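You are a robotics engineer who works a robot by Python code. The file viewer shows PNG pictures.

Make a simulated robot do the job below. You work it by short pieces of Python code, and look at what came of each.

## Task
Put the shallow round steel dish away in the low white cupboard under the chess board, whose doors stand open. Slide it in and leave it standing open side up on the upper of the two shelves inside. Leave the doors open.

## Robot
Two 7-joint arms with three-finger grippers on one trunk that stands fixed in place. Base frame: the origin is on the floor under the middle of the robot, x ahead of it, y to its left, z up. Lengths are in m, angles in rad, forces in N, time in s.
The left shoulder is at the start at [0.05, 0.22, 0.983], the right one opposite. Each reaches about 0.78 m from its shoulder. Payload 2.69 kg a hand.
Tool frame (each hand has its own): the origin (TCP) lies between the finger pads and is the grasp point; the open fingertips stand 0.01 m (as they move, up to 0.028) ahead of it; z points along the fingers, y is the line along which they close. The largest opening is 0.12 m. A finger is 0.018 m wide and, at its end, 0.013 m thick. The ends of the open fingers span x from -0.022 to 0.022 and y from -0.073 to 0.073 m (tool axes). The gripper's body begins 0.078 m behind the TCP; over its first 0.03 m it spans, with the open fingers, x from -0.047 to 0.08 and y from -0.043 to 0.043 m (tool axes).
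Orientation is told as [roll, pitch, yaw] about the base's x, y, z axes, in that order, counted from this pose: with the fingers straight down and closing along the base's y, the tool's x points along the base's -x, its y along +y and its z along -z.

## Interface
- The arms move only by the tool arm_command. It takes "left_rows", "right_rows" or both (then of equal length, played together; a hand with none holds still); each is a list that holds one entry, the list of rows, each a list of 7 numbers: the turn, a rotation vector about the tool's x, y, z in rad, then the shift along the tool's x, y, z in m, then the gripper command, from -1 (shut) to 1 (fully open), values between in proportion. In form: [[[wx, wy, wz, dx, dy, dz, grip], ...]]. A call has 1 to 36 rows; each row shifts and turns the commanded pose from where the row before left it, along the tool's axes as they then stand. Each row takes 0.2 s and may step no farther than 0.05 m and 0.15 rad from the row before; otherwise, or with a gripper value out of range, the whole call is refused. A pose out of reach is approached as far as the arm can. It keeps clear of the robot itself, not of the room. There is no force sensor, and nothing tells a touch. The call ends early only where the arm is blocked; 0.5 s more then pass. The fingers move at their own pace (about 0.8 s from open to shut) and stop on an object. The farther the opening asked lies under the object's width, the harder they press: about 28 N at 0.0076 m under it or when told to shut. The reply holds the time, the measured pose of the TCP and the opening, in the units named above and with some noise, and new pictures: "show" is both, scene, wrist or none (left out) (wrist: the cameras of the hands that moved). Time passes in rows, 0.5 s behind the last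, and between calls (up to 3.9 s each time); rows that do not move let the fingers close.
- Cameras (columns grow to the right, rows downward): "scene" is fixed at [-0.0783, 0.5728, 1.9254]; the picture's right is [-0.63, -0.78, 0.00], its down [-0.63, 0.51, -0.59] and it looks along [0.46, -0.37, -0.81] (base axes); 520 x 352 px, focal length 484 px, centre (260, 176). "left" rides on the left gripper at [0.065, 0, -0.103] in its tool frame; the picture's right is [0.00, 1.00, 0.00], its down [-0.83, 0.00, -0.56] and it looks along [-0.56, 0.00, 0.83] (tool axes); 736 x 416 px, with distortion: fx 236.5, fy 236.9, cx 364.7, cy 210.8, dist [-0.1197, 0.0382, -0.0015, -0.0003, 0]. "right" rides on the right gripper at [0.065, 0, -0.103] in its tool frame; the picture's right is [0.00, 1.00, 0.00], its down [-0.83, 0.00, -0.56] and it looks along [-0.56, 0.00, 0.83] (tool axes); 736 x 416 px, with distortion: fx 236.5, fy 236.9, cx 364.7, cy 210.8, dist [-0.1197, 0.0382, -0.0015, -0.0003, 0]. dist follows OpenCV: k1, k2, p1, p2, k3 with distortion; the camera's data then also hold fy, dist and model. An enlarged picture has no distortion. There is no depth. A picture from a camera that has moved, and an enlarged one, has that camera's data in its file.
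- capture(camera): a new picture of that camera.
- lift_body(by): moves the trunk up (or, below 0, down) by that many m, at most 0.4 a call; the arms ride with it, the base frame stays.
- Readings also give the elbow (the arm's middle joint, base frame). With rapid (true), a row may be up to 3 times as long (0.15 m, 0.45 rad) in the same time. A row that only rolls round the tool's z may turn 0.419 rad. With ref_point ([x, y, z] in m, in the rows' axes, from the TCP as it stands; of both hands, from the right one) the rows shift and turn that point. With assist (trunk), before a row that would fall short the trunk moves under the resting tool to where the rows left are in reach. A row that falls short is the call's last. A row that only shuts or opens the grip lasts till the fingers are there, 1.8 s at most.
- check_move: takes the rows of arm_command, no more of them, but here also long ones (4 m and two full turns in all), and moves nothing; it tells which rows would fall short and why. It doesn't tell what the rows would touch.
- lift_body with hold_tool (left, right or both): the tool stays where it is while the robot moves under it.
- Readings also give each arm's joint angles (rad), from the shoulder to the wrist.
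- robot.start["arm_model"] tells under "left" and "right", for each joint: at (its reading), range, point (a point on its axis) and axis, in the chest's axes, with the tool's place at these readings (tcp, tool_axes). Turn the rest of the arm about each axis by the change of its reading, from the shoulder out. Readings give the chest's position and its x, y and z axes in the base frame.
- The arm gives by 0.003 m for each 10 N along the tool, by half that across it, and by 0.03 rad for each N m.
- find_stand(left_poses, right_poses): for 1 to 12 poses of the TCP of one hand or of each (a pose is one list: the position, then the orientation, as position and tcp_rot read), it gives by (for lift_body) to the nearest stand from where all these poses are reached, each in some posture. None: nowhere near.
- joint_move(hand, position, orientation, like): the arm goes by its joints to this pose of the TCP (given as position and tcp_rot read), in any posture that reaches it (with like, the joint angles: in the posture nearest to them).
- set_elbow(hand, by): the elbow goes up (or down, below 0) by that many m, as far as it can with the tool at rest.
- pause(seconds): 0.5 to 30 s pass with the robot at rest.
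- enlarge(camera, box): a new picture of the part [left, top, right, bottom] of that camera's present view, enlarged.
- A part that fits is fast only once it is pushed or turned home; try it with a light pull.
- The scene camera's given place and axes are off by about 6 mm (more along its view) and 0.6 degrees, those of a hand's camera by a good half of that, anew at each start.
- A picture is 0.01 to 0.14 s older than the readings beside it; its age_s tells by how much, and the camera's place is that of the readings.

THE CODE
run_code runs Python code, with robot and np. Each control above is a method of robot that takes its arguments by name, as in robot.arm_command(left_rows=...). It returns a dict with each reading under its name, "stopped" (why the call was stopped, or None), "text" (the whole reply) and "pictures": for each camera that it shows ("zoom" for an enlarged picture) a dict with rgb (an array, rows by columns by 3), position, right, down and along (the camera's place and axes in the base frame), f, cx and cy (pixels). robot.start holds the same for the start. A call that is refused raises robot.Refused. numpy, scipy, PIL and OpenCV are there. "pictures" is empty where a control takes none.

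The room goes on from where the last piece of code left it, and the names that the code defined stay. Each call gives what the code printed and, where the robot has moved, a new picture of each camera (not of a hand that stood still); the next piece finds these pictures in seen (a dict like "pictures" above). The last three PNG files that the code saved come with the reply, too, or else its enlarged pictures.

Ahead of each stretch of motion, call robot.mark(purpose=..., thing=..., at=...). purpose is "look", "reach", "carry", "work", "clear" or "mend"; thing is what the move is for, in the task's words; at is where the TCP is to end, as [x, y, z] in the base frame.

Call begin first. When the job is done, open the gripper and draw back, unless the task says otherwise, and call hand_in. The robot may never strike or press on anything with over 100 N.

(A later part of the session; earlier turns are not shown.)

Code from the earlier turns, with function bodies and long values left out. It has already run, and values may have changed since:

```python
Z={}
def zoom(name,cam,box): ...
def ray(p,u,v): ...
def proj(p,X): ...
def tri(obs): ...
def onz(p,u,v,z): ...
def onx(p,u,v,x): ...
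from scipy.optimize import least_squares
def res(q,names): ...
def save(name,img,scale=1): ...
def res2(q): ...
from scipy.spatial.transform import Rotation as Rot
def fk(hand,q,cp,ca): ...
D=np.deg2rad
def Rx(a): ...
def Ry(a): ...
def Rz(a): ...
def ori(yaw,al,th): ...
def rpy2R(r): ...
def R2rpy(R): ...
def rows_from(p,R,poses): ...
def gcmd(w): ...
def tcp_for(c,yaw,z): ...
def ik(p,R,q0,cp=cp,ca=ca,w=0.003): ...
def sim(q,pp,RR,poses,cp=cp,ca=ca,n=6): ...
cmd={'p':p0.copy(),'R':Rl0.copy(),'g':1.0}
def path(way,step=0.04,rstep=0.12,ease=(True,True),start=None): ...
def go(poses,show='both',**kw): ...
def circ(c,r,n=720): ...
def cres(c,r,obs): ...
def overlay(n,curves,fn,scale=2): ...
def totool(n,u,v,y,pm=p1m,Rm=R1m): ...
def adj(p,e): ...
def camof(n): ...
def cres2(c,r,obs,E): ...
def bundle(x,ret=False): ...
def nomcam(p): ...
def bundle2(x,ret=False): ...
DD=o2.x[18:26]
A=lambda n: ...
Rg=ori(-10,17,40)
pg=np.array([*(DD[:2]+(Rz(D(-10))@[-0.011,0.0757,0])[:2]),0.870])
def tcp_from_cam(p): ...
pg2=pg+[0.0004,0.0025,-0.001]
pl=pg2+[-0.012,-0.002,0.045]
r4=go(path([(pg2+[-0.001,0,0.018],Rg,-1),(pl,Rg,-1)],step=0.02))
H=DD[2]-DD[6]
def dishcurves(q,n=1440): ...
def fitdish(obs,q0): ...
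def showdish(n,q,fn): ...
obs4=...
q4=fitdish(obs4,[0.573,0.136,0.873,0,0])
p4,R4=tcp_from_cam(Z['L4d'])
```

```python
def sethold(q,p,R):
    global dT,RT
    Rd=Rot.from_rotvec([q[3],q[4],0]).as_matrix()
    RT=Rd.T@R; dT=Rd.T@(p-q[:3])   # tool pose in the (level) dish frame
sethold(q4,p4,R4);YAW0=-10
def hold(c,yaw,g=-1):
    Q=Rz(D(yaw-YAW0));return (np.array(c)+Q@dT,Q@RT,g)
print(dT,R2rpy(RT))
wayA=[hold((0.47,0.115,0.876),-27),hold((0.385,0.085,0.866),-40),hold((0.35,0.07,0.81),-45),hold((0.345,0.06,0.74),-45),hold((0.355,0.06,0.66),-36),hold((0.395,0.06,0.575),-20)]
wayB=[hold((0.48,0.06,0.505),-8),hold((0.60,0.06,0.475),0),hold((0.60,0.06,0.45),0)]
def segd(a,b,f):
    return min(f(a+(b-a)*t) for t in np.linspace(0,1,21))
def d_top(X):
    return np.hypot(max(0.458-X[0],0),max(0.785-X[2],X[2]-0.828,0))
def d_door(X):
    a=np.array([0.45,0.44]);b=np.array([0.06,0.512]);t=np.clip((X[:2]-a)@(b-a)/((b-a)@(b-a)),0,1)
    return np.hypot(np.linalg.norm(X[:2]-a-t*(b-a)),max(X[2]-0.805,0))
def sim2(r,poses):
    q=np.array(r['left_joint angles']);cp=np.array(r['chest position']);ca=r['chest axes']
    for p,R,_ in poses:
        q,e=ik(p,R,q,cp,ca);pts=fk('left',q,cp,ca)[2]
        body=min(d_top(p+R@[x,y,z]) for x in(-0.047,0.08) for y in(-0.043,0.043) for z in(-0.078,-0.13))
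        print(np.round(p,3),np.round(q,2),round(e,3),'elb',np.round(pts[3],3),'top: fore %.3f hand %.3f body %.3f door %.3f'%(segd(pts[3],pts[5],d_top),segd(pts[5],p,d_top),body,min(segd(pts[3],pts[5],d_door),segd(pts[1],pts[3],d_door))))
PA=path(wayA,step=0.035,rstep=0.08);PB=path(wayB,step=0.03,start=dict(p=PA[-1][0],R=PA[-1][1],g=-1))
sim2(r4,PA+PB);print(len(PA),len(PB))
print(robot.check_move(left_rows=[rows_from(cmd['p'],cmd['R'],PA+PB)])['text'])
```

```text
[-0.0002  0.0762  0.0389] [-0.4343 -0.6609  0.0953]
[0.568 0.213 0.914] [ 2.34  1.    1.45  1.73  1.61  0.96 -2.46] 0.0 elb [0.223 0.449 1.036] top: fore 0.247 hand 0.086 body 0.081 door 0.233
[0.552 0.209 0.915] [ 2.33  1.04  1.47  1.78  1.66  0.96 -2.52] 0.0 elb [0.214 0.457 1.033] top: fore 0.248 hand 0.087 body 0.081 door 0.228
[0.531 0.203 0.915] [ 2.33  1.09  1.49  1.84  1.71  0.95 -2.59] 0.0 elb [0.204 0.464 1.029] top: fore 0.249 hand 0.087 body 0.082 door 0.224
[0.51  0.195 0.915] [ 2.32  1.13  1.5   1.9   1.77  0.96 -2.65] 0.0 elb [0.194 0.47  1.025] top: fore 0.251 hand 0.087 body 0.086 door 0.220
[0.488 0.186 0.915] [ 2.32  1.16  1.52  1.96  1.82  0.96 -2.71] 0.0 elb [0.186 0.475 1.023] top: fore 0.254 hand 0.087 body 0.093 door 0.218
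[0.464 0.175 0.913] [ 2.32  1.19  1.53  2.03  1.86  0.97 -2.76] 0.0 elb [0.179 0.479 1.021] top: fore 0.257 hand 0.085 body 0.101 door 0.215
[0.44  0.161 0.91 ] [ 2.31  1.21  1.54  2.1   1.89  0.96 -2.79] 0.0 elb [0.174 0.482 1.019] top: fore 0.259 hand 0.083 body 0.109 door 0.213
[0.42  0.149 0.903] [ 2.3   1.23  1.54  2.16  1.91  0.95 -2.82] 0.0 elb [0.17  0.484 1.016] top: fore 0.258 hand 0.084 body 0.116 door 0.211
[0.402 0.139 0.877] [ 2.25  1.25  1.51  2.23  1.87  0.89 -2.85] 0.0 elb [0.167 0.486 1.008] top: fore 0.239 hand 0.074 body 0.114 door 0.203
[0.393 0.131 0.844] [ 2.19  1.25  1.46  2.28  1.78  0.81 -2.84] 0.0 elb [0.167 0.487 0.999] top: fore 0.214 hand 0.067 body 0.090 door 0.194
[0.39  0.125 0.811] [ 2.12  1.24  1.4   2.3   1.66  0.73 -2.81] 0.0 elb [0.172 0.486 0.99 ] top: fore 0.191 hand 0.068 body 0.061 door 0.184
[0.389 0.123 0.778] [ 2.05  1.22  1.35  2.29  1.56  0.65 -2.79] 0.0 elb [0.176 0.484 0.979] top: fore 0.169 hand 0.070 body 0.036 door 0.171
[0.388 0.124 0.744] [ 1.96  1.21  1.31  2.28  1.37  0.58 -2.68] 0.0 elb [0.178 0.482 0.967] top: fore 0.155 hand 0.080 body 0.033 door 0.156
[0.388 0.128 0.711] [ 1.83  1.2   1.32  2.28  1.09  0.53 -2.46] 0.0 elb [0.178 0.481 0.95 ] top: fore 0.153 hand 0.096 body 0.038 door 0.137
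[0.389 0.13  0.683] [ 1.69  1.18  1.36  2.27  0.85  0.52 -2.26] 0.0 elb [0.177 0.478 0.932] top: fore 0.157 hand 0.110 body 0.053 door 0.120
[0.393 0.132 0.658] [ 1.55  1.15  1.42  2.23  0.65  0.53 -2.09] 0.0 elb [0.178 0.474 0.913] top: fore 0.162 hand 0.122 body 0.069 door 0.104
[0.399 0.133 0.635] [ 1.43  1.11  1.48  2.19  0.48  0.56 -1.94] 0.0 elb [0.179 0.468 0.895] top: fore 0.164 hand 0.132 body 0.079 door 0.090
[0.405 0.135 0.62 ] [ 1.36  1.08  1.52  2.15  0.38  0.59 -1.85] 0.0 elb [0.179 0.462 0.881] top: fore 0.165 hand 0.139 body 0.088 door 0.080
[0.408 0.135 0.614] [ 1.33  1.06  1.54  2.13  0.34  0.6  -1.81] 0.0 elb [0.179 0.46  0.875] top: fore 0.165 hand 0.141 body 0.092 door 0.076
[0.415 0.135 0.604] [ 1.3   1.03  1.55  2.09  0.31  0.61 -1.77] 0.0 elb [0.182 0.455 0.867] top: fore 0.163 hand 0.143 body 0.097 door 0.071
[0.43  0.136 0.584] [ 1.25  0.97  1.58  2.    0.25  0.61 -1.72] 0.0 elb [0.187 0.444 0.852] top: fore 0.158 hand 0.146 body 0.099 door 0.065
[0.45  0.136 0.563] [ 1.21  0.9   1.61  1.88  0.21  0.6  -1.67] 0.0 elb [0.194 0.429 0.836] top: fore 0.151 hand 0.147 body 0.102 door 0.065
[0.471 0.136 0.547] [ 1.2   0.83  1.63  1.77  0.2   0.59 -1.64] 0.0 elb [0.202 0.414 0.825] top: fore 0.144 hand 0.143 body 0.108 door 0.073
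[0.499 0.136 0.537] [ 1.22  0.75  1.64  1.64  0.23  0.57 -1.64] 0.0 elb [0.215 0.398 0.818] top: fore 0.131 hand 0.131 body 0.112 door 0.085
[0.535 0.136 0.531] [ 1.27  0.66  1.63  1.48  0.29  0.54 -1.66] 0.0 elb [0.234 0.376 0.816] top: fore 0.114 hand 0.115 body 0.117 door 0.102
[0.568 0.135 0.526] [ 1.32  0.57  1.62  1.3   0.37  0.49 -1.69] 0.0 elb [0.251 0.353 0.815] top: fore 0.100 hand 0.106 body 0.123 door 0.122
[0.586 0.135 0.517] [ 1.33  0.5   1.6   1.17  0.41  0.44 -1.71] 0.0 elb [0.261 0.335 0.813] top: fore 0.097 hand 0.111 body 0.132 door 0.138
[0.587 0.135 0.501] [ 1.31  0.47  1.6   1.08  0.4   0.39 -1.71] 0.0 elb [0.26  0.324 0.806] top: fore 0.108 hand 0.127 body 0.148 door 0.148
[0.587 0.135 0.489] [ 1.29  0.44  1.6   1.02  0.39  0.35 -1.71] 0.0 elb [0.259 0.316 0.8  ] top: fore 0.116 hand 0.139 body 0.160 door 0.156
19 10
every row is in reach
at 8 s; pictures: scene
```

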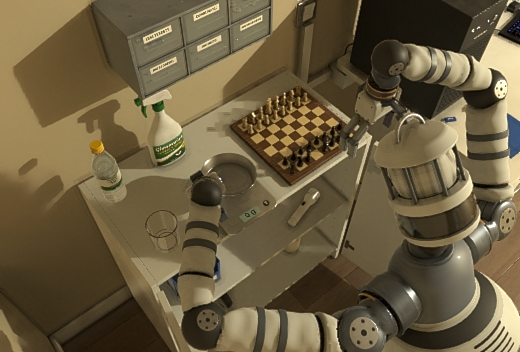

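```python
for u,v in [(116,152),(152,127),(160,146),(194,133),(231,192)]:
    o_,d_=ray(A('S4'),u,v);o_=R4.T@(o_-p4);d_=R4.T@d_
    print((u,v),[np.round(o_+d_*(z-o_[2])/d_[2],3) for z in(-0.08,-0.11,-0.14)])
wayA=[hold((0.47,0.115,0.876),-25),hold((0.38,0.08,0.868),-38),hold((0.342,0.06,0.815),-42),hold((0.335,0.05,0.745),-40),hold((0.345,0.05,0.675),-32),hold((0.385,0.05,0.605),-18)]
wayB=[hold((0.46,0.05,0.52),-5),hold((0.52,0.055,0.475),0),hold((0.60,0.06,0.465),0),hold((0.60,0.06,0.45),0)]
PA=path(wayA,step=0.035,rstep=0.08);PB=path(wayB,step=0.03,start=dict(p=PA[-1][0],R=PA[-1][1],g=-1))
sim2(r4,PA+PB);print(len(PA),len(PB))
print(robot.check_move(left_rows=[rows_from(cmd['p'],cmd['R'],PA+PB)])['text'])
```

```text
(116, 152) [array([-0.043,  0.017, -0.08 ]), array([-0.045,  0.015, -0.11 ]), array([-0.048,  0.013, -0.14 ])]
(152, 127) [array([-0.045, -0.015, -0.08 ]), array([-0.047, -0.017, -0.11 ]), array([-0.049, -0.018, -0.14 ])]
(160, 146) [array([-0.029, -0.013, -0.08 ]), array([-0.032, -0.014, -0.11 ]), array([-0.034, -0.015, -0.14 ])]
(194, 133) [array([-0.024, -0.039, -0.08 ]), array([-0.026, -0.04 , -0.11 ]), array([-0.029, -0.041, -0.14 ])]
(231, 192) [array([ 0.029, -0.039, -0.08 ]), array([ 0.025, -0.039, -0.11 ]), array([ 0.021, -0.04 , -0.14 ])]
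[0.566 0.213 0.914] [ 2.34  1.01  1.45  1.74  1.61  0.96 -2.46] 0.0 elb [0.222 0.45  1.036] top: fore 0.247 hand 0.086 body 0.081 door 0.232
[0.546 0.208 0.915] [ 2.34  1.06  1.47  1.81  1.66  0.96 -2.51] 0.0 elb [0.21  0.459 1.032] top: fore 0.249 hand 0.087 body 0.081 door 0.228
[0.52  0.2   0.915] [ 2.34  1.12  1.49  1.89  1.71  0.95 -2.57] 0.0 elb [0.197 0.468 1.028] top: fore 0.251 hand 0.087 body 0.085 door 0.223
[0.494 0.191 0.915] [ 2.34  1.16  1.5   1.97  1.76  0.96 -2.62] 0.0 elb [0.186 0.475 1.025] top: fore 0.255 hand 0.087 body 0.092 door 0.219
[0.468 0.179 0.914] [ 2.34  1.2   1.52  2.05  1.81  0.96 -2.67] 0.0 elb [0.177 0.48  1.022] top: fore 0.259 hand 0.086 body 0.103 door 0.216
[0.441 0.163 0.912] [ 2.34  1.22  1.53  2.12  1.85  0.96 -2.71] 0.0 elb [0.171 0.483 1.02 ] top: fore 0.263 hand 0.085 body 0.114 door 0.214
[0.417 0.148 0.907] [ 2.33  1.24  1.53  2.2   1.86  0.95 -2.72] 0.0 elb [0.168 0.485 1.019] top: fore 0.265 hand 0.089 body 0.125 door 0.213
[0.396 0.135 0.887] [ 2.3   1.25  1.51  2.28  1.82  0.9  -2.71] 0.0 elb [0.165 0.487 1.013] top: fore 0.254 hand 0.085 body 0.129 door 0.207
[0.382 0.124 0.853] [ 2.23  1.26  1.45  2.36  1.7   0.81 -2.67] 0.0 elb [0.165 0.488 1.003] top: fore 0.233 hand 0.080 body 0.103 door 0.198
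[0.376 0.119 0.819] [ 2.16  1.26  1.4   2.4   1.53  0.74 -2.59] 0.0 elb [0.167 0.487 0.993] top: fore 0.213 hand 0.082 body 0.077 door 0.188
[0.373 0.116 0.784] [ 2.06  1.24  1.34  2.41  1.34  0.67 -2.49] 0.0 elb [0.171 0.486 0.981] top: fore 0.195 hand 0.085 body 0.057 door 0.174
[0.373 0.118 0.748] [ 1.94  1.23  1.32  2.41  1.08  0.62 -2.33] 0.0 elb [0.174 0.484 0.965] top: fore 0.183 hand 0.093 body 0.054 door 0.156
[0.373 0.121 0.715] [ 1.78  1.21  1.34  2.4   0.8   0.62 -2.11] 0.0 elb [0.175 0.482 0.946] top: fore 0.181 hand 0.108 body 0.059 door 0.136
[0.376 0.122 0.688] [ 1.65  1.18  1.37  2.37  0.59  0.64 -1.94] 0.0 elb [0.178 0.477 0.927] top: fore 0.183 hand 0.121 body 0.067 door 0.119
[0.384 0.124 0.664] [ 1.54  1.13  1.41  2.32  0.43  0.68 -1.8 ] 0.0 elb [0.182 0.471 0.909] top: fore 0.183 hand 0.129 body 0.078 door 0.104
[0.392 0.125 0.65 ] [ 1.48  1.09  1.43  2.29  0.34  0.71 -1.71] 0.0 elb [0.185 0.465 0.897] top: fore 0.182 hand 0.134 body 0.086 door 0.094
[0.395 0.126 0.644] [ 1.45  1.08  1.45  2.27  0.3   0.73 -1.67] 0.0 elb [0.187 0.462 0.892] top: fore 0.181 hand 0.135 body 0.089 door 0.090
[0.401 0.126 0.633] [ 1.42  1.05  1.46  2.23  0.26  0.74 -1.63] 0.0 elb [0.19  0.457 0.883] top: fore 0.179 hand 0.138 body 0.092 door 0.084
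[0.412 0.126 0.613] [ 1.36  0.99  1.48  2.16  0.19  0.75 -1.56] 0.0 elb [0.194 0.448 0.868] top: fore 0.173 hand 0.144 body 0.096 door 0.074
[0.429 0.126 0.589] [ 1.31  0.92  1.5   2.05  0.13  0.76 -1.49] 0.0 elb [0.2   0.434 0.851] top: fore 0.166 hand 0.149 body 0.098 door 0.069
[0.446 0.126 0.566] [ 1.27  0.85  1.52  1.93  0.09  0.75 -1.45] 0.0 elb [0.207 0.42  0.836] top: fore 0.160 hand 0.152 body 0.102 door 0.071
[0.466 0.126 0.545] [ 1.24  0.78  1.54  1.8   0.07  0.72 -1.41] 0.0 elb [0.213 0.405 0.823] top: fore 0.155 hand 0.153 body 0.112 door 0.080
[0.488 0.128 0.524] [ 1.23  0.71  1.56  1.65  0.06  0.67 -1.39] 0.0 elb [0.22  0.388 0.812] top: fore 0.153 hand 0.153 body 0.127 door 0.094
[0.513 0.13  0.513] [ 1.25  0.65  1.55  1.51  0.1   0.6  -1.4 ] 0.0 elb [0.231 0.373 0.809] top: fore 0.143 hand 0.145 body 0.136 door 0.106
[0.548 0.133 0.51 ] [ 1.32  0.58  1.52  1.34  0.2   0.5  -1.46] 0.0 elb [0.25  0.354 0.815] top: fore 0.121 hand 0.129 body 0.139 door 0.121
[0.58  0.135 0.507] [ 1.39  0.5   1.46  1.16  0.32  0.4  -1.51] 0.0 elb [0.267 0.333 0.821] top: fore 0.103 hand 0.122 body 0.142 door 0.139
[0.587 0.135 0.501] [ 1.39  0.46  1.45  1.08  0.34  0.36 -1.52] 0.0 elb [0.27  0.324 0.818] top: fore 0.103 hand 0.127 body 0.148 door 0.147
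[0.587 0.135 0.489] [ 1.36  0.43  1.45  1.02  0.32  0.33 -1.52] 0.0 elb [0.269 0.316 0.812] top: fore 0.111 hand 0.139 body 0.160 door 0.155
17 11
every row is in reach
at 8 s; pictures: scene
```

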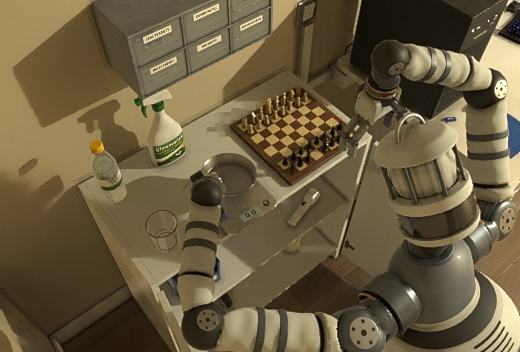

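```python
r5=go(PA)
zoom('L5d','left',[40,0,390,220]);zoom('L5s','left',[330,0,736,260]);zoom('S5','scene',[150,150,390,340])
```

```text
17 rows; stopped: None
time_s: 11.5
left_position: [0.3956, 0.1238, 0.645]
left_tcp_rot: [-0.44, -0.662, -0.045]
left_opening: 0.0026
left_joint angles: [1.491, 1.061, 1.398, 2.26, 0.286, 0.717, -1.637]
left_elbow: [0.1907, 0.4606, 0.8949]
right_position: [0.3329, -0.0871, 1.1058]
right_tcp_rot: [-0.001, 0.0, 0.001]
right_opening: 0.1201
right_joint angles: [2.962, 0.377, 1.47, 1.401, -0.714, -1.943, 1.148]
right_elbow: [0.2165, -0.3009, 1.2089]
left joints allow a turn about the tool's z of: [3.491, -5.411]
trunk travel left (down, up): [-0.353, 0.085]
chest position: [0.0329, -0.0012, 0.9907]
chest axes: [[0.9038, 0.0, -0.428], [0.0, 1.0, 0.0], [0.428, 0.0, 0.9038]]
pos err [ 0.0002 -0.0017  0.0011] rot err [-0.0045 -0.0009 -0.0042]
L5d {'position': array([0.2876, 0.1726, 0.677 ]), 'right': array([ 0.3052,  0.892 , -0.3334]), 'down': array([0.357 , 0.2173, 0.9085]), 'along': array([ 0.8829, -0.3963, -0.252 ]), 'f': 407.5, 'cx': 647.1, 'cy': 397.3, 'age_s': 0.107} (416, 736, 3)
L5s {'position': array([0.2876, 0.1726, 0.677 ]), 'right': array([ 0.3052,  0.892 , -0.3334]), 'down': array([0.357 , 0.2173, 0.9085]), 'along': array([ 0.8829, -0.3963, -0.252 ]), 'f': 347.1, 'cx': 110.7, 'cy': 338.8, 'age_s': 0.107} (416, 736, 3)
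S5 {'position': array([-0.0783,  0.5728,  1.9254]), 'right': array([-0.631 , -0.7758,  0.    ]), 'down': array([-0.6263,  0.5094, -0.5902]), 'along': array([ 0.4579, -0.3724, -0.8073]), 'f': 895.9, 'cx': 241.5, 'cy': 48.2, 'age_s': 0.136} (352, 520, 3)
at 11 s; pictures: scene, left, 047_zoom.png, 048_zoom.png, 049_zoom.png
```

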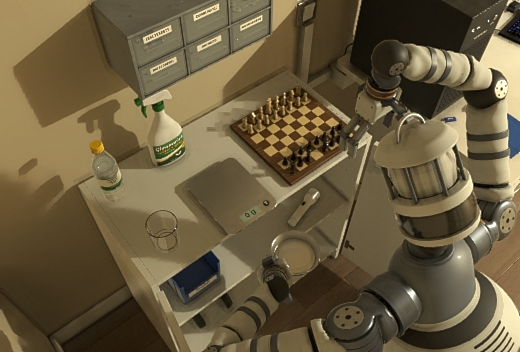

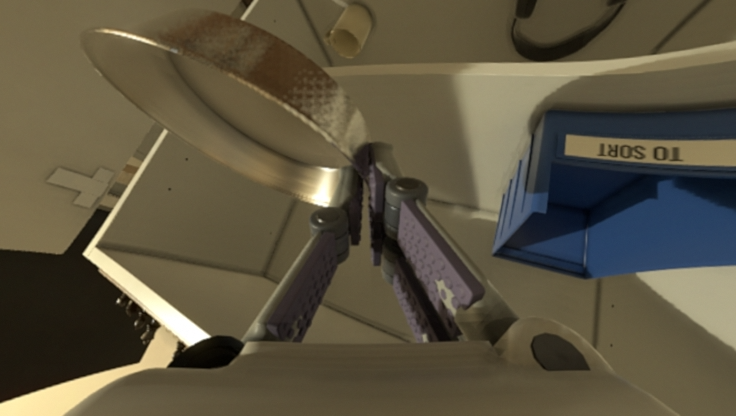

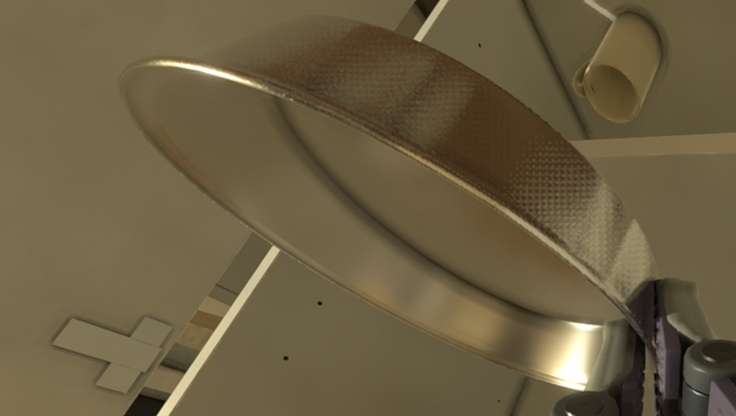

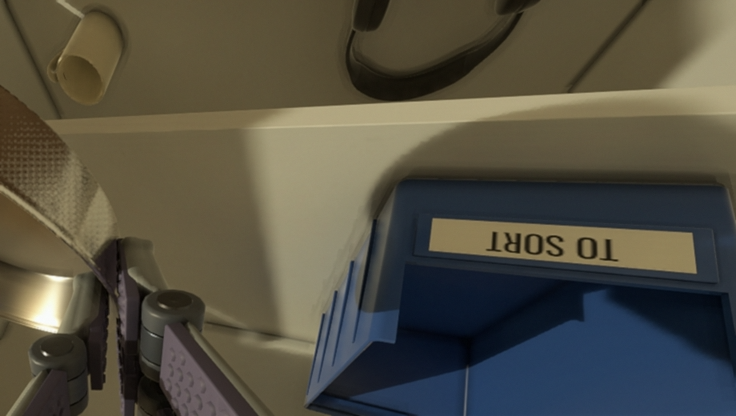

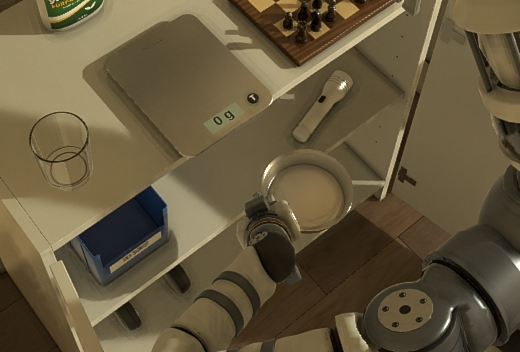

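```python
for nm,a,b in [('binR',(232,155),(402,181)),('binL',(418,153),(722,186)),('lab1',(258,170),(431,218)),('lab2',(407,169),(693,232)),('lab3',(410,185),(697,274)),('lab4',(258,185),(428,251))]:
    print(nm,*tri([(A('Lb'),*a),(A('L5s'),*b)]))
def lineY(obs):
    M=[];b=[]
    for n,u,v in obs:
        o_,d_=ray(A(n),u,v);nn=np.array([d_[2],-d_[0]]);nn/=np.linalg.norm(nn);M.append(nn);b.append(nn@o_[[0,2]])
    x=np.linalg.lstsq(np.array(M),np.array(b),rcond=None)[0];return x,np.array(M)@x-b
print('shelf top edge',*lineY([('Lb',10,103),('Lb',500,100),('L5s',100,133),('L5s',400,122),('L5s',730,114)]))
print('shelf low edge',*lineY([('Lb',10,94),('Lb',500,91),('L5s',100,118),('L5s',400,101),('L5s',730,86)]))
print('shelf back',onz(A('L5s'),300,341,0.45),onz(A('L5s'),210,323,0.45))
p5,R5=tcp_from_cam(Z['L5d']);print(p5)
obs5={('L5d','rim'):[(122,88),(137,66),(170,62),(230,75),(300,102),(400,149),(500,207),(580,268),(630,315),(142,135),(202,200),(300,272),(400,327),(500,367),(560,386)],
('L5d','floor'):[(282,115),(312,165),(372,222),(450,276),(520,309),(570,322)],
('L5d','base'):[(312,16),(380,26),(450,56),(520,100),(580,153),(630,212)]}
q5=fitdish(obs5,[0.385,0.05,0.605,0,0]);print(q5,np.rad2deg(q5[3:]));showdish('L5d',q5,'o1.png')
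zoom('R5','right',[280,90,560,220])
```

```text
binR [0.5308 0.2279 0.4479] [array([ 2.1, -1. ]), array([-3.2,  1. ])]
binL [0.5304 0.3673 0.4462] [array([ 1.4, -1.7]), array([-5.7,  2. ])]
lab1 [0.5281 0.2459 0.4796] [array([ 1.6, -0.9]), array([-2.7,  0.7])]
lab2 [0.5277 0.3536 0.4792] [array([ 1.5, -1.6]), array([-5.4,  1.6])]
lab3 [0.5267 0.3519 0.5056] [array([ 2.2, -2.2]), array([-8. ,  1.9])]
lab4 [0.5266 0.2454 0.506 ] [array([ 2.3, -1.2]), array([-3.9,  0.9])]
shelf top edge [0.4931 0.4383] [-0.0001  0.0002  0.0012 -0.0008 -0.0003]
shelf low edge [0.4934 0.4199] [-0.0001  0.0002  0.0012 -0.0008 -0.0005]
shelf back [0.8505 0.2151 0.45  ] [0.8495 0.0787 0.45  ]
[0.3939 0.1236 0.6433]
res [-3.2 -0.2  1.4  0.2 -1.9 -1.5  0.2 -0.9  0.1 -0.3  4.2  5.8  4.3  0.1
 -0.2 -3.5  0.9  0.  -0.3 -1.1 -2.7  0.9  1.7  1.4  1.2 -0.9 -1.3]
[0.383  0.0482 0.6041 0.0014 0.0012] [0.0791 0.0684]
R5 {'position': array([ 0.2675, -0.0873,  1.2099]), 'right': array([-0.0041,  1.    , -0.0005]), 'down': array([0.8307, 0.0037, 0.5568]), 'along': array([ 0.5568,  0.0018, -0.8307]), 'f': 576.6, 'cx': 215.3, 'cy': 355.6, 'age_s': 0.132} (416, 736, 3)
at 11 s; pictures: o1.png
```

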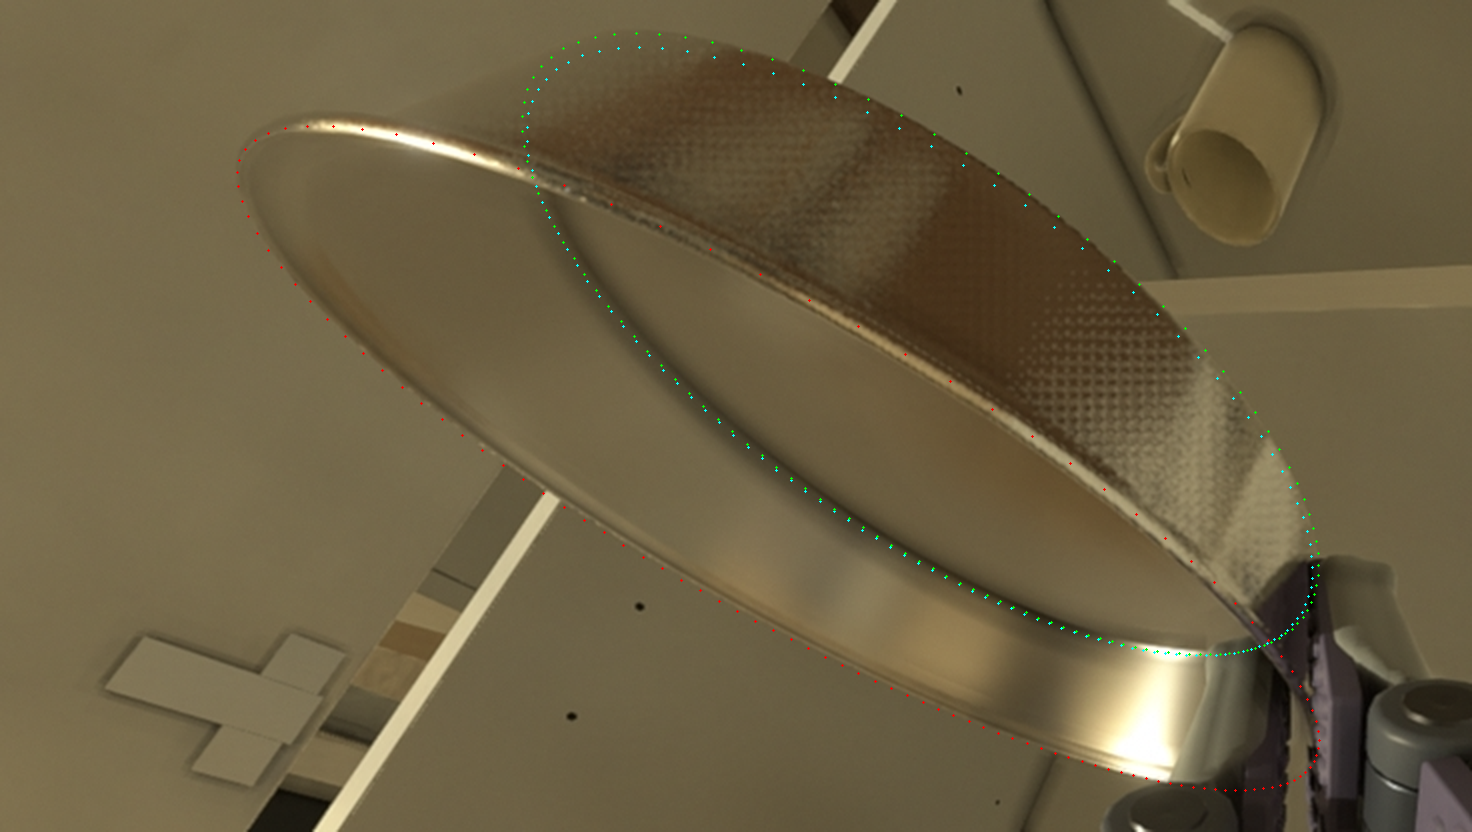

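```python
YAW0=-18;sethold(q5,p5,R5)
wayB=[hold((0.455,0.05,0.525),-4),hold((0.51,0.055,0.474),2),hold((0.575,0.06,0.462),2)]
PB=path(wayB,step=0.03,rstep=0.08)
PC=path([hold((0.595,0.06,0.44),2),hold((0.61,0.06,0.435),2)],step=0.012,start=dict(p=PB[-1][0],R=PB[-1][1],g=-1))
sim2(r5,PB+PC);print(len(PB),len(PC))
print(robot.check_move(left_rows=[rows_from(cmd['p'],cmd['R'],PB+PC)])['text'])
```

```text
[0.401 0.126 0.634] [ 1.46  1.05  1.41  2.23  0.24  0.73 -1.59] 0.0 elb [0.193 0.457 0.888] top: fore 0.179 hand 0.138 body 0.091 door 0.089
[0.412 0.126 0.615] [ 1.4   0.99  1.44  2.16  0.17  0.76 -1.52] 0.0 elb [0.198 0.447 0.873] top: fore 0.174 hand 0.143 body 0.095 door 0.078
[0.427 0.126 0.591] [ 1.34  0.92  1.46  2.06  0.11  0.77 -1.45] 0.0 elb [0.204 0.434 0.856] top: fore 0.168 hand 0.149 body 0.098 door 0.072
[0.444 0.126 0.569] [ 1.29  0.86  1.48  1.95  0.07  0.77 -1.39] 0.0 elb [0.209 0.42  0.841] top: fore 0.163 hand 0.153 body 0.102 door 0.072
[0.461 0.126 0.546] [ 1.26  0.79  1.51  1.82  0.03  0.75 -1.35] 0.0 elb [0.214 0.405 0.826] top: fore 0.161 hand 0.158 body 0.113 door 0.080
[0.479 0.128 0.523] [ 1.23  0.71  1.53  1.68  0.01  0.71 -1.31] 0.0 elb [0.219 0.388 0.813] top: fore 0.161 hand 0.161 body 0.129 door 0.093
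[0.501 0.13  0.511] [ 1.24  0.66  1.53  1.55  0.03  0.65 -1.31] 0.0 elb [0.228 0.375 0.809] top: fore 0.154 hand 0.155 body 0.138 door 0.104
[0.527 0.132 0.504] [ 1.28  0.6   1.51  1.42  0.09  0.57 -1.34] 0.0 elb [0.24  0.361 0.81 ] top: fore 0.141 hand 0.145 body 0.145 door 0.116
[0.549 0.134 0.501] [ 1.32  0.56  1.49  1.31  0.15  0.5  -1.37] 0.0 elb [0.251 0.349 0.812] top: fore 0.128 hand 0.137 body 0.147 door 0.126
[0.559 0.135 0.501] [ 1.34  0.53  1.48  1.25  0.18  0.47 -1.39] 0.0 elb [0.256 0.342 0.814] top: fore 0.121 hand 0.134 body 0.148 door 0.132
[0.562 0.135 0.497] [ 1.33  0.52  1.48  1.22  0.18  0.45 -1.39] 0.0 elb [0.257 0.338 0.812] top: fore 0.122 hand 0.137 body 0.152 door 0.135
[0.567 0.135 0.49 ] [ 1.33  0.49  1.48  1.15  0.18  0.42 -1.39] 0.0 elb [0.259 0.33  0.809] top: fore 0.123 hand 0.143 body 0.159 door 0.143
[0.574 0.135 0.482] [ 1.33  0.45  1.47  1.06  0.2   0.37 -1.4 ] 0.0 elb [0.262 0.319 0.806] top: fore 0.123 hand 0.148 body 0.167 door 0.153
[0.583 0.135 0.477] [ 1.34  0.41  1.45  0.98  0.23  0.32 -1.41] 0.0 elb [0.266 0.308 0.805] top: fore 0.121 hand 0.152 body 0.172 door 0.163
[0.591 0.135 0.475] [ 1.35  0.37  1.42  0.91  0.26  0.28 -1.42] 0.0 elb [0.27  0.298 0.805] top: fore 0.117 hand 0.153 body 0.174 door 0.172
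[0.594 0.135 0.474] [ 1.36  0.35  1.41  0.87  0.28  0.26 -1.43] 0.0 elb [0.272 0.294 0.806] top: fore 0.115 hand 0.154 body 0.175 door 0.176
10 6
every row is in reach
at 11 s; pictures: scene
```

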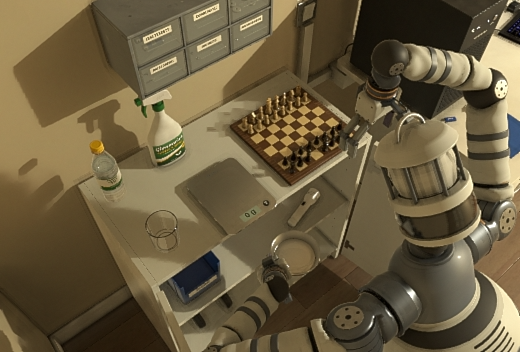

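```python
r6=go(PB)
zoom('L6d','left',[40,0,390,220]);zoom('L6s','left',[380,20,736,330]);zoom('R6','right',[280,90,560,220])
```

```text
10 rows; stopped: None
time_s: 13.9
left_position: [0.5618, 0.1321, 0.5011]
left_tcp_rot: [-0.436, -0.659, 0.295]
left_opening: 0.0026
left_joint angles: [1.333, 0.513, 1.485, 1.223, 0.202, 0.463, -1.412]
left_elbow: [0.255, 0.34, 0.8139]
right_position: [0.333, -0.0871, 1.1057]
right_tcp_rot: [-0.001, 0.0, 0.001]
right_opening: 0.1201
right_joint angles: [2.958, 0.379, 1.47, 1.405, -0.716, -1.939, 1.148]
right_elbow: [0.2144, -0.303, 1.2099]
left joints allow a turn about the tool's z of: [4.189, -5.411]
trunk travel left (down, up): [-0.353, 0.085]
chest position: [0.0309, -0.0011, 0.9919]
chest axes: [[0.9046, 0.0, -0.4263], [0.0, 1.0, 0.0], [0.4263, 0.0, 0.9046]]
pos err [ 0.0024 -0.0025  0.0001] rot err [ 0.0003  0.0039 -0.0031]
L6d {'position': array([0.4443, 0.142 , 0.534 ]), 'right': array([-0.0146,  0.9431, -0.3322]), 'down': array([0.266 , 0.3239, 0.9079]), 'along': array([ 0.9638, -0.0751, -0.2556]), 'f': 407.5, 'cx': 647.1, 'cy': 397.3, 'age_s': 0.131} (416, 736, 3)
L6s {'position': array([0.4443, 0.142 , 0.534 ]), 'right': array([-0.0146,  0.9431, -0.3322]), 'down': array([0.266 , 0.3239, 0.9079]), 'along': array([ 0.9638, -0.0751, -0.2556]), 'f': 289.4, 'cx': 120.9, 'cy': 255.7, 'age_s': 0.131} (416, 736, 3)
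R6 {'position': array([ 0.2676, -0.0872,  1.2097]), 'right': array([-0.0041,  1.    , -0.0008]), 'down': array([0.8309, 0.0038, 0.5565]), 'along': array([ 0.5565,  0.0016, -0.8309]), 'f': 576.6, 'cx': 215.3, 'cy': 355.6, 'age_s': 0.123} (416, 736, 3)
at 14 s; pictures: scene, left, 055_zoom.png, 056_zoom.png, 057_zoom.png
```

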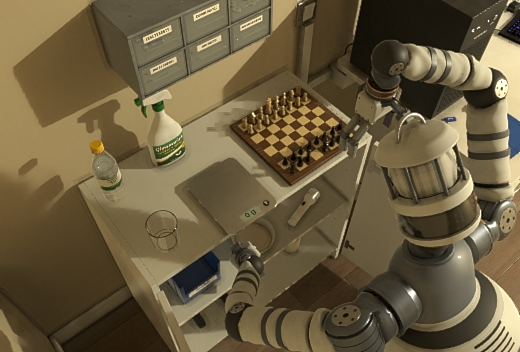

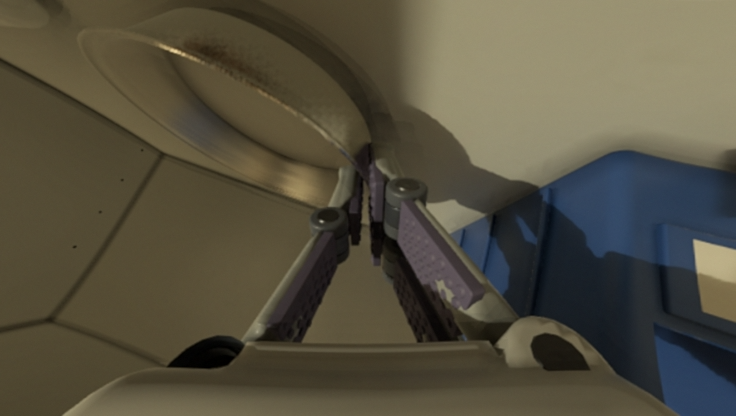

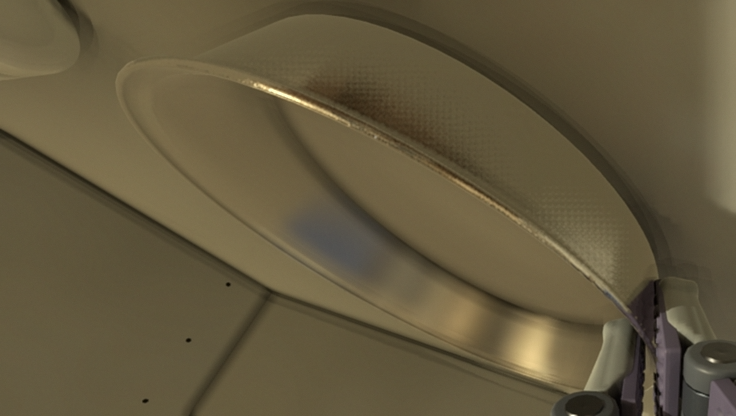

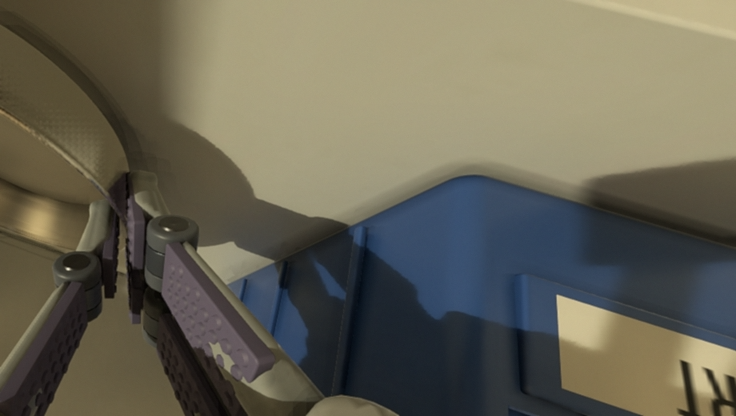

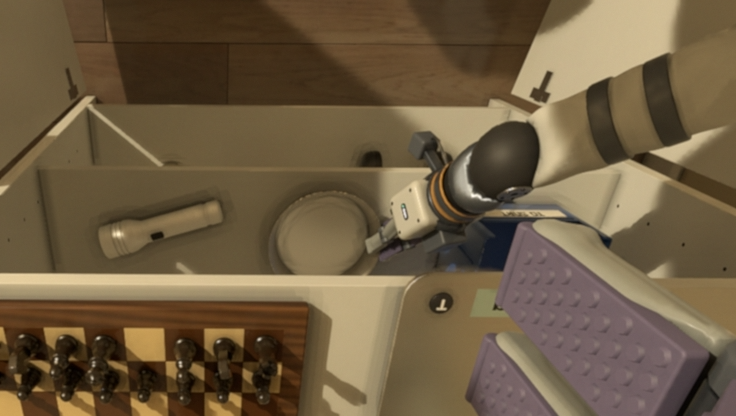

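```python
zoom('L6e','left',[560,0,736,100])
print('binR',*tri([(A('Lb'),232,155),(A('L5s'),402,181),(A('L6s'),470,175)]))
print('lab1',*tri([(A('Lb'),258,170),(A('L5s'),431,218),(A('L6s'),557,295)]))
print('lab4',*tri([(A('Lb'),258,185),(A('L5s'),428,251),(A('L6s'),562,388)]))
print('shelf edge',*lineY([('Lb',10,103),('Lb',500,100),('L5s',100,133),('L5s',400,122),('L5s',730,114),('L6s',650,17),('L6s',730,37)]))
print('shelf edge 5,6',*lineY([('L5s',100,133),('L5s',400,122),('L5s',730,114),('L6s',650,17),('L6s',730,37)]))
print('bin front bottom',*lineY([('Lb',260,155),('Lb',400,153),('L5s',430,180),('L5s',700,185),('L6s',520,184),('L6s',720,239)]))
print('back edge',*lineY([('L5s',300,341),('L5s',210,323),('L6d',300,303),('L6d',400,338),('L6s',20,243)]))
p6,R6=tcp_from_cam(Z['L6d']);print(p6)
obs6={('L6d','rim'):[(117,88),(133,65),(170,62),(230,75),(300,102),(400,150),(500,207),(580,268),(630,315),(138,135),(198,200),(300,274),(400,328),(500,368),(560,387)],
('L6d','floor'):[(278,115),(308,165),(368,222),(450,278),(520,310),(570,322)],
('L6d','base'):[(312,15),(380,26),(450,57),(520,101),(580,154),(630,212)]}
q6=fitdish(obs6,[0.575,0.058,0.462,0,0]);print(q6,np.rad2deg(q6[3:]));showdish('L6d',q6,'o1.png')
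save('o2.png',Z['L6e']['rgb'])
```

```text
L6e {'position': array([0.4443, 0.142 , 0.534 ]), 'right': array([-0.0146,  0.9431, -0.3322]), 'down': array([0.266 , 0.3239, 0.9079]), 'along': array([ 0.9638, -0.0751, -0.2556]), 'f': 837.5, 'cx': -687.8, 'cy': 816.2, 'age_s': 0.131} (416, 736, 3)
binR [0.5294 0.2278 0.4503] [array([ 1.9, -1.4]), array([-3.1,  2.3]), array([ 0.3, -2. ])]
lab1 [0.5252 0.2454 0.4838] [array([ 1.1, -2. ]), array([-2.2,  3.1]), array([-1.2, -3.3])]
lab4 [0.525  0.2452 0.5079] [array([ 2. , -1.9]), array([-3.6,  2. ]), array([-1.4, -1.9])]
shelf edge [0.4934 0.438 ] [-0.0003  0.      0.0011 -0.0008 -0.0004  0.0001  0.0002]
shelf edge 5,6 [0.4937 0.4376] [ 0.0012 -0.0008 -0.0003 -0.0001  0.0001]
bin front bottom [0.5339 0.4427] [ 0.0003 -0.0005 -0.0002 -0.0012  0.0011  0.0005]
back edge [0.8264 0.4594] [ 0.0003 -0.0001 -0.0017 -0.0015  0.003 ]
[0.5607 0.1318 0.4998]
res [-3.   0.1  1.   0.3 -1.7 -2.2  0.2 -0.9  0.2 -0.9  3.8  5.1  3.4 -0.1
  0.  -3.1  1.3  0.4 -0.1 -1.2 -3.3  1.2  1.8  0.9  0.8 -1.1 -0.6]
[ 0.5756  0.0568  0.461  -0.0035  0.0029] [-0.1989  0.1641]
at 14 s; pictures: o1.png, o2.png
```

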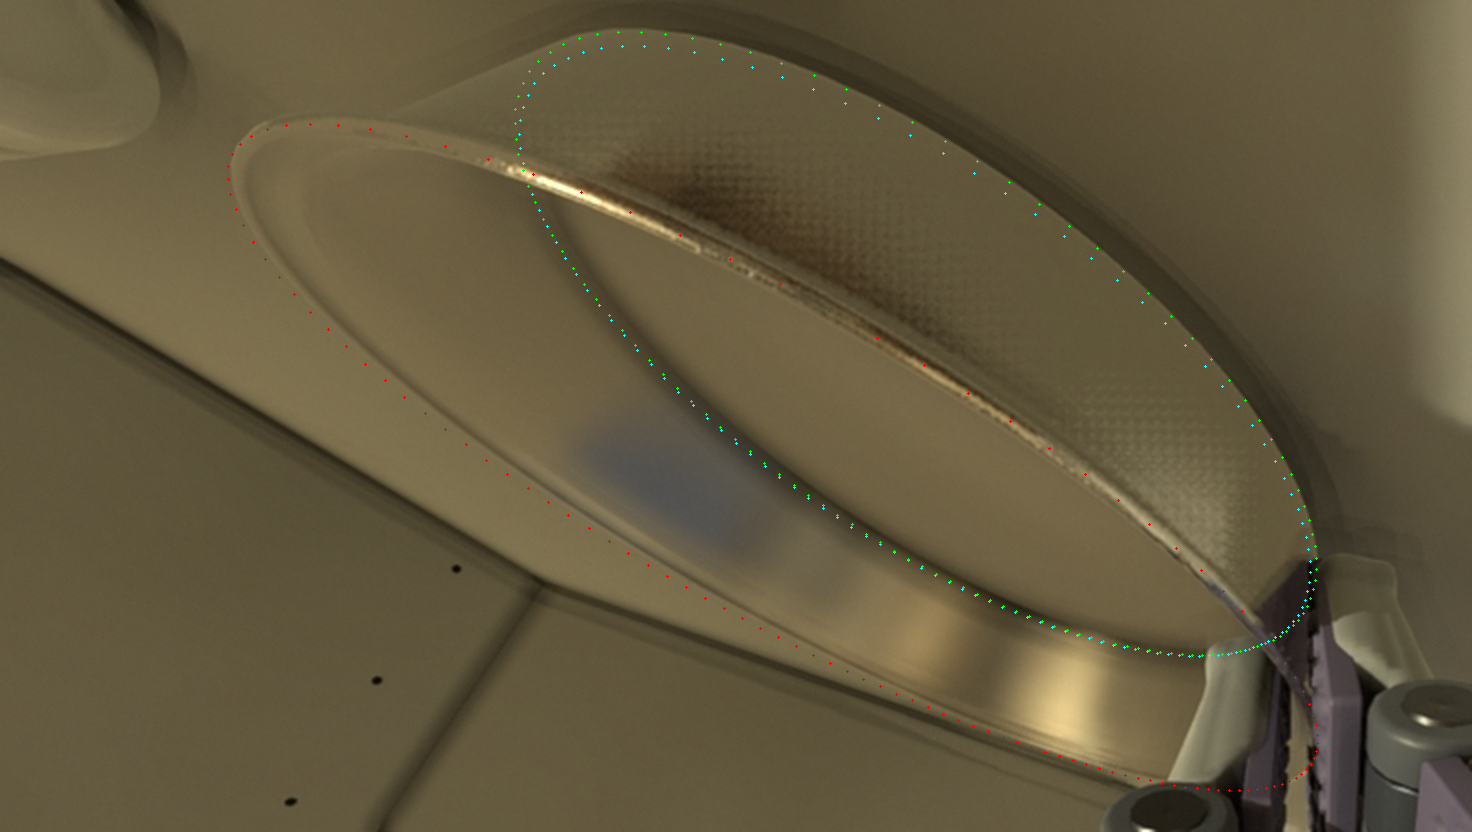

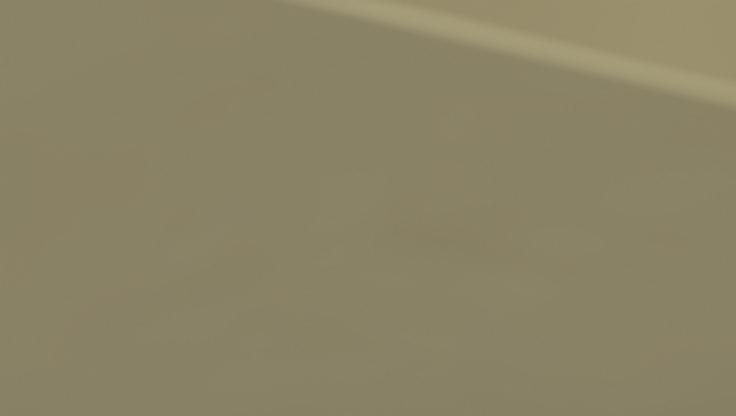

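```python
PC=path([hold((0.593,0.061,0.4435),2),hold((0.61,0.062,0.439),2)],step=0.011)
robot.mark(purpose='carry',thing='shallow round steel dish',at=[float(x) for x in PC[-1][0]])
r7=go(PC)
zoom('L7d','left',[40,0,390,220]);zoom('L7f','left',[250,110,480,260]);zoom('R7','right',[330,120,480,200])
p7,R7=tcp_from_cam(Z['L7d']);print(p7)
```

```text
6 rows; stopped: None
time_s: 15.5
left_position: [0.5898, 0.1341, 0.4857]
left_tcp_rot: [-0.476, -0.651, 0.306]
left_opening: 0.0083
left_joint angles: [1.374, 0.391, 1.4, 0.929, 0.312, 0.246, -1.435]
left_elbow: [0.2731, 0.3072, 0.8152]
right_position: [0.33, -0.0878, 1.1063]
right_tcp_rot: [-0.001, -0.001, 0.001]
right_opening: 0.1201
right_joint angles: [2.958, 0.379, 1.47, 1.407, -0.716, -1.939, 1.148]
right_elbow: [0.2144, -0.303, 1.2099]
left joints allow a turn about the tool's z of: [4.538, -5.585]
trunk travel left (down, up): [-0.353, 0.085]
chest position: [0.0285, -0.0003, 0.9924]
chest axes: [[0.9057, 0.0, -0.424], [0.0, 1.0, 0.0], [0.424, 0.0, 0.9057]]
pos err [-0.0046 -0.0025  0.0077] rot err [-0.0323  0.0021 -0.0165]
L7d {'position': array([0.4728, 0.1474, 0.5187]), 'right': array([ 0.0042,  0.932 , -0.3625]), 'down': array([0.2689, 0.3481, 0.8981]), 'along': array([ 0.9631, -0.1012, -0.2491]), 'f': 407.5, 'cx': 647.1, 'cy': 397.3, 'age_s': 0.119} (416, 736, 3)
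L7f {'position': array([0.4728, 0.1474, 0.5187]), 'right': array([ 0.0042,  0.932 , -0.3625]), 'down': array([0.2689, 0.3481, 0.8981]), 'along': array([ 0.9631, -0.1012, -0.2491]), 'f': 629.8, 'cx': 366.7, 'cy': 280.4, 'age_s': 0.119} (416, 736, 3)
R7 {'position': array([ 0.2666, -0.0868,  1.2087]), 'right': array([-0.0053,  1.    ,  0.0017]), 'down': array([0.8292, 0.0035, 0.5589]), 'along': array([ 0.5589,  0.0044, -0.8292]), 'f': 1117.9, 'cx': 166.9, 'cy': 456.9, 'age_s': 0.111} (416, 736, 3)
[0.5891 0.1339 0.4853]
at 15 s; pictures: scene, left, 061_zoom.png, 062_zoom.png, 063_zoom.png
```

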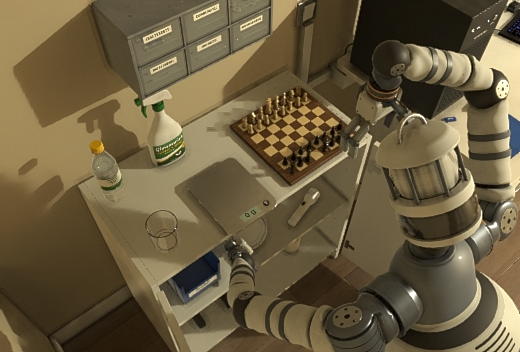

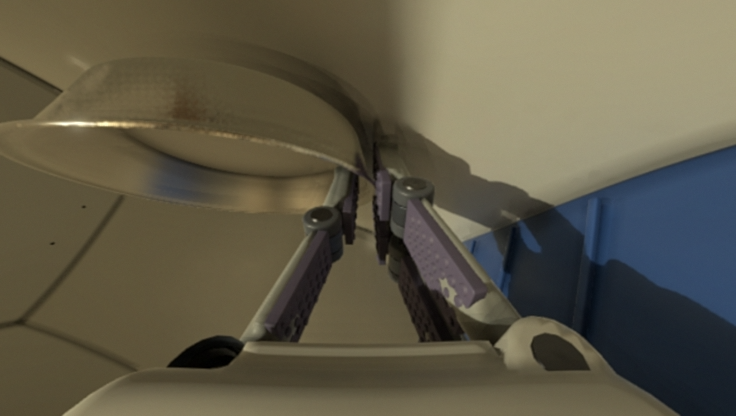

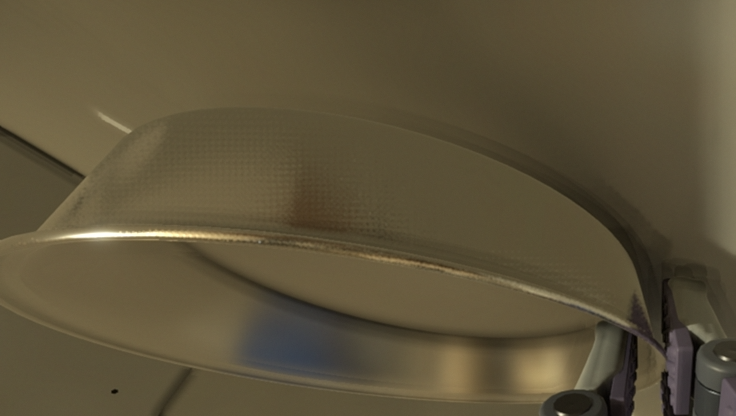

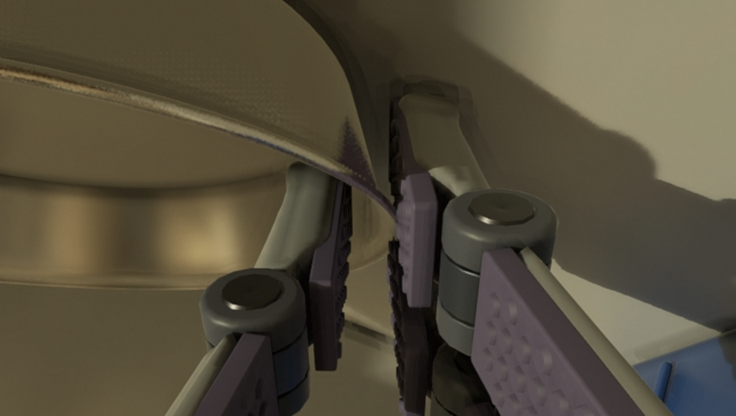

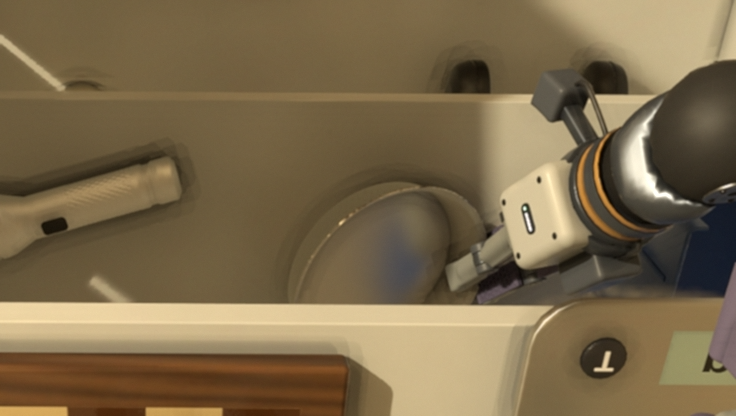

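```python
obs7={('L7d','rim'):[(40,238),(100,235),(200,236),(300,246),(400,262),(500,283),(600,318),(650,343),(20,317),(100,349),(200,374),(300,391),(400,401),(500,402)],
('L7d','floor'):[(210,262),(280,297),(370,323),(460,336),(540,335)],
('L7d','base'):[(175,114),(250,107),(350,117),(450,145),(540,184),(600,222)]}
q7=fitdish(obs7,[0.61,0.065,0.465,-0.25,0]);print(q7,np.rad2deg(q7[3:]));showdish('L7d',q7,'o1.png');showdish('R7',q7,'o2.png')
C=dishcurves(q7);print('lowest',C['base'][C['base'][:,2].argmin()],'highest',C['base'][C['base'][:,2].argmax()])
for t in [(0.022,0.004,0.028),(0.022,0.014,0.026),(0.009,-0.004,0.028),(-0.009,-0.004,0.028)]:print(t,p7+R7@t)
print(cmd['p'])
```

```text
res [ 0.9 -0.2  1.   0.4 -0.4  0.2 -2.7 -1.2 -0.5  3.   3.8  3.7  2.4 -1.4
 -4.4 -0.7 -1.1 -2.4 -3.7 -1.7 -0.3  1.  -0.3 -0.3  1.8]
[ 0.5958  0.0551  0.4746 -0.3673  0.1102] [-21.0452   6.3121]
lowest [0.613  0.1125 0.4505] highest [ 0.5787 -0.0022  0.4988]
(0.022, 0.004, 0.028) [0.5907 0.1247 0.4507]
(0.022, 0.014, 0.026) [0.5894 0.1346 0.4485]
(0.009, -0.004, 0.028) [0.6005 0.1203 0.4615]
(-0.009, -0.004, 0.028) [0.6142 0.1245 0.4725]
[0.5944 0.1366 0.478 ]
at 15 s; pictures: o1.png, o2.png
```

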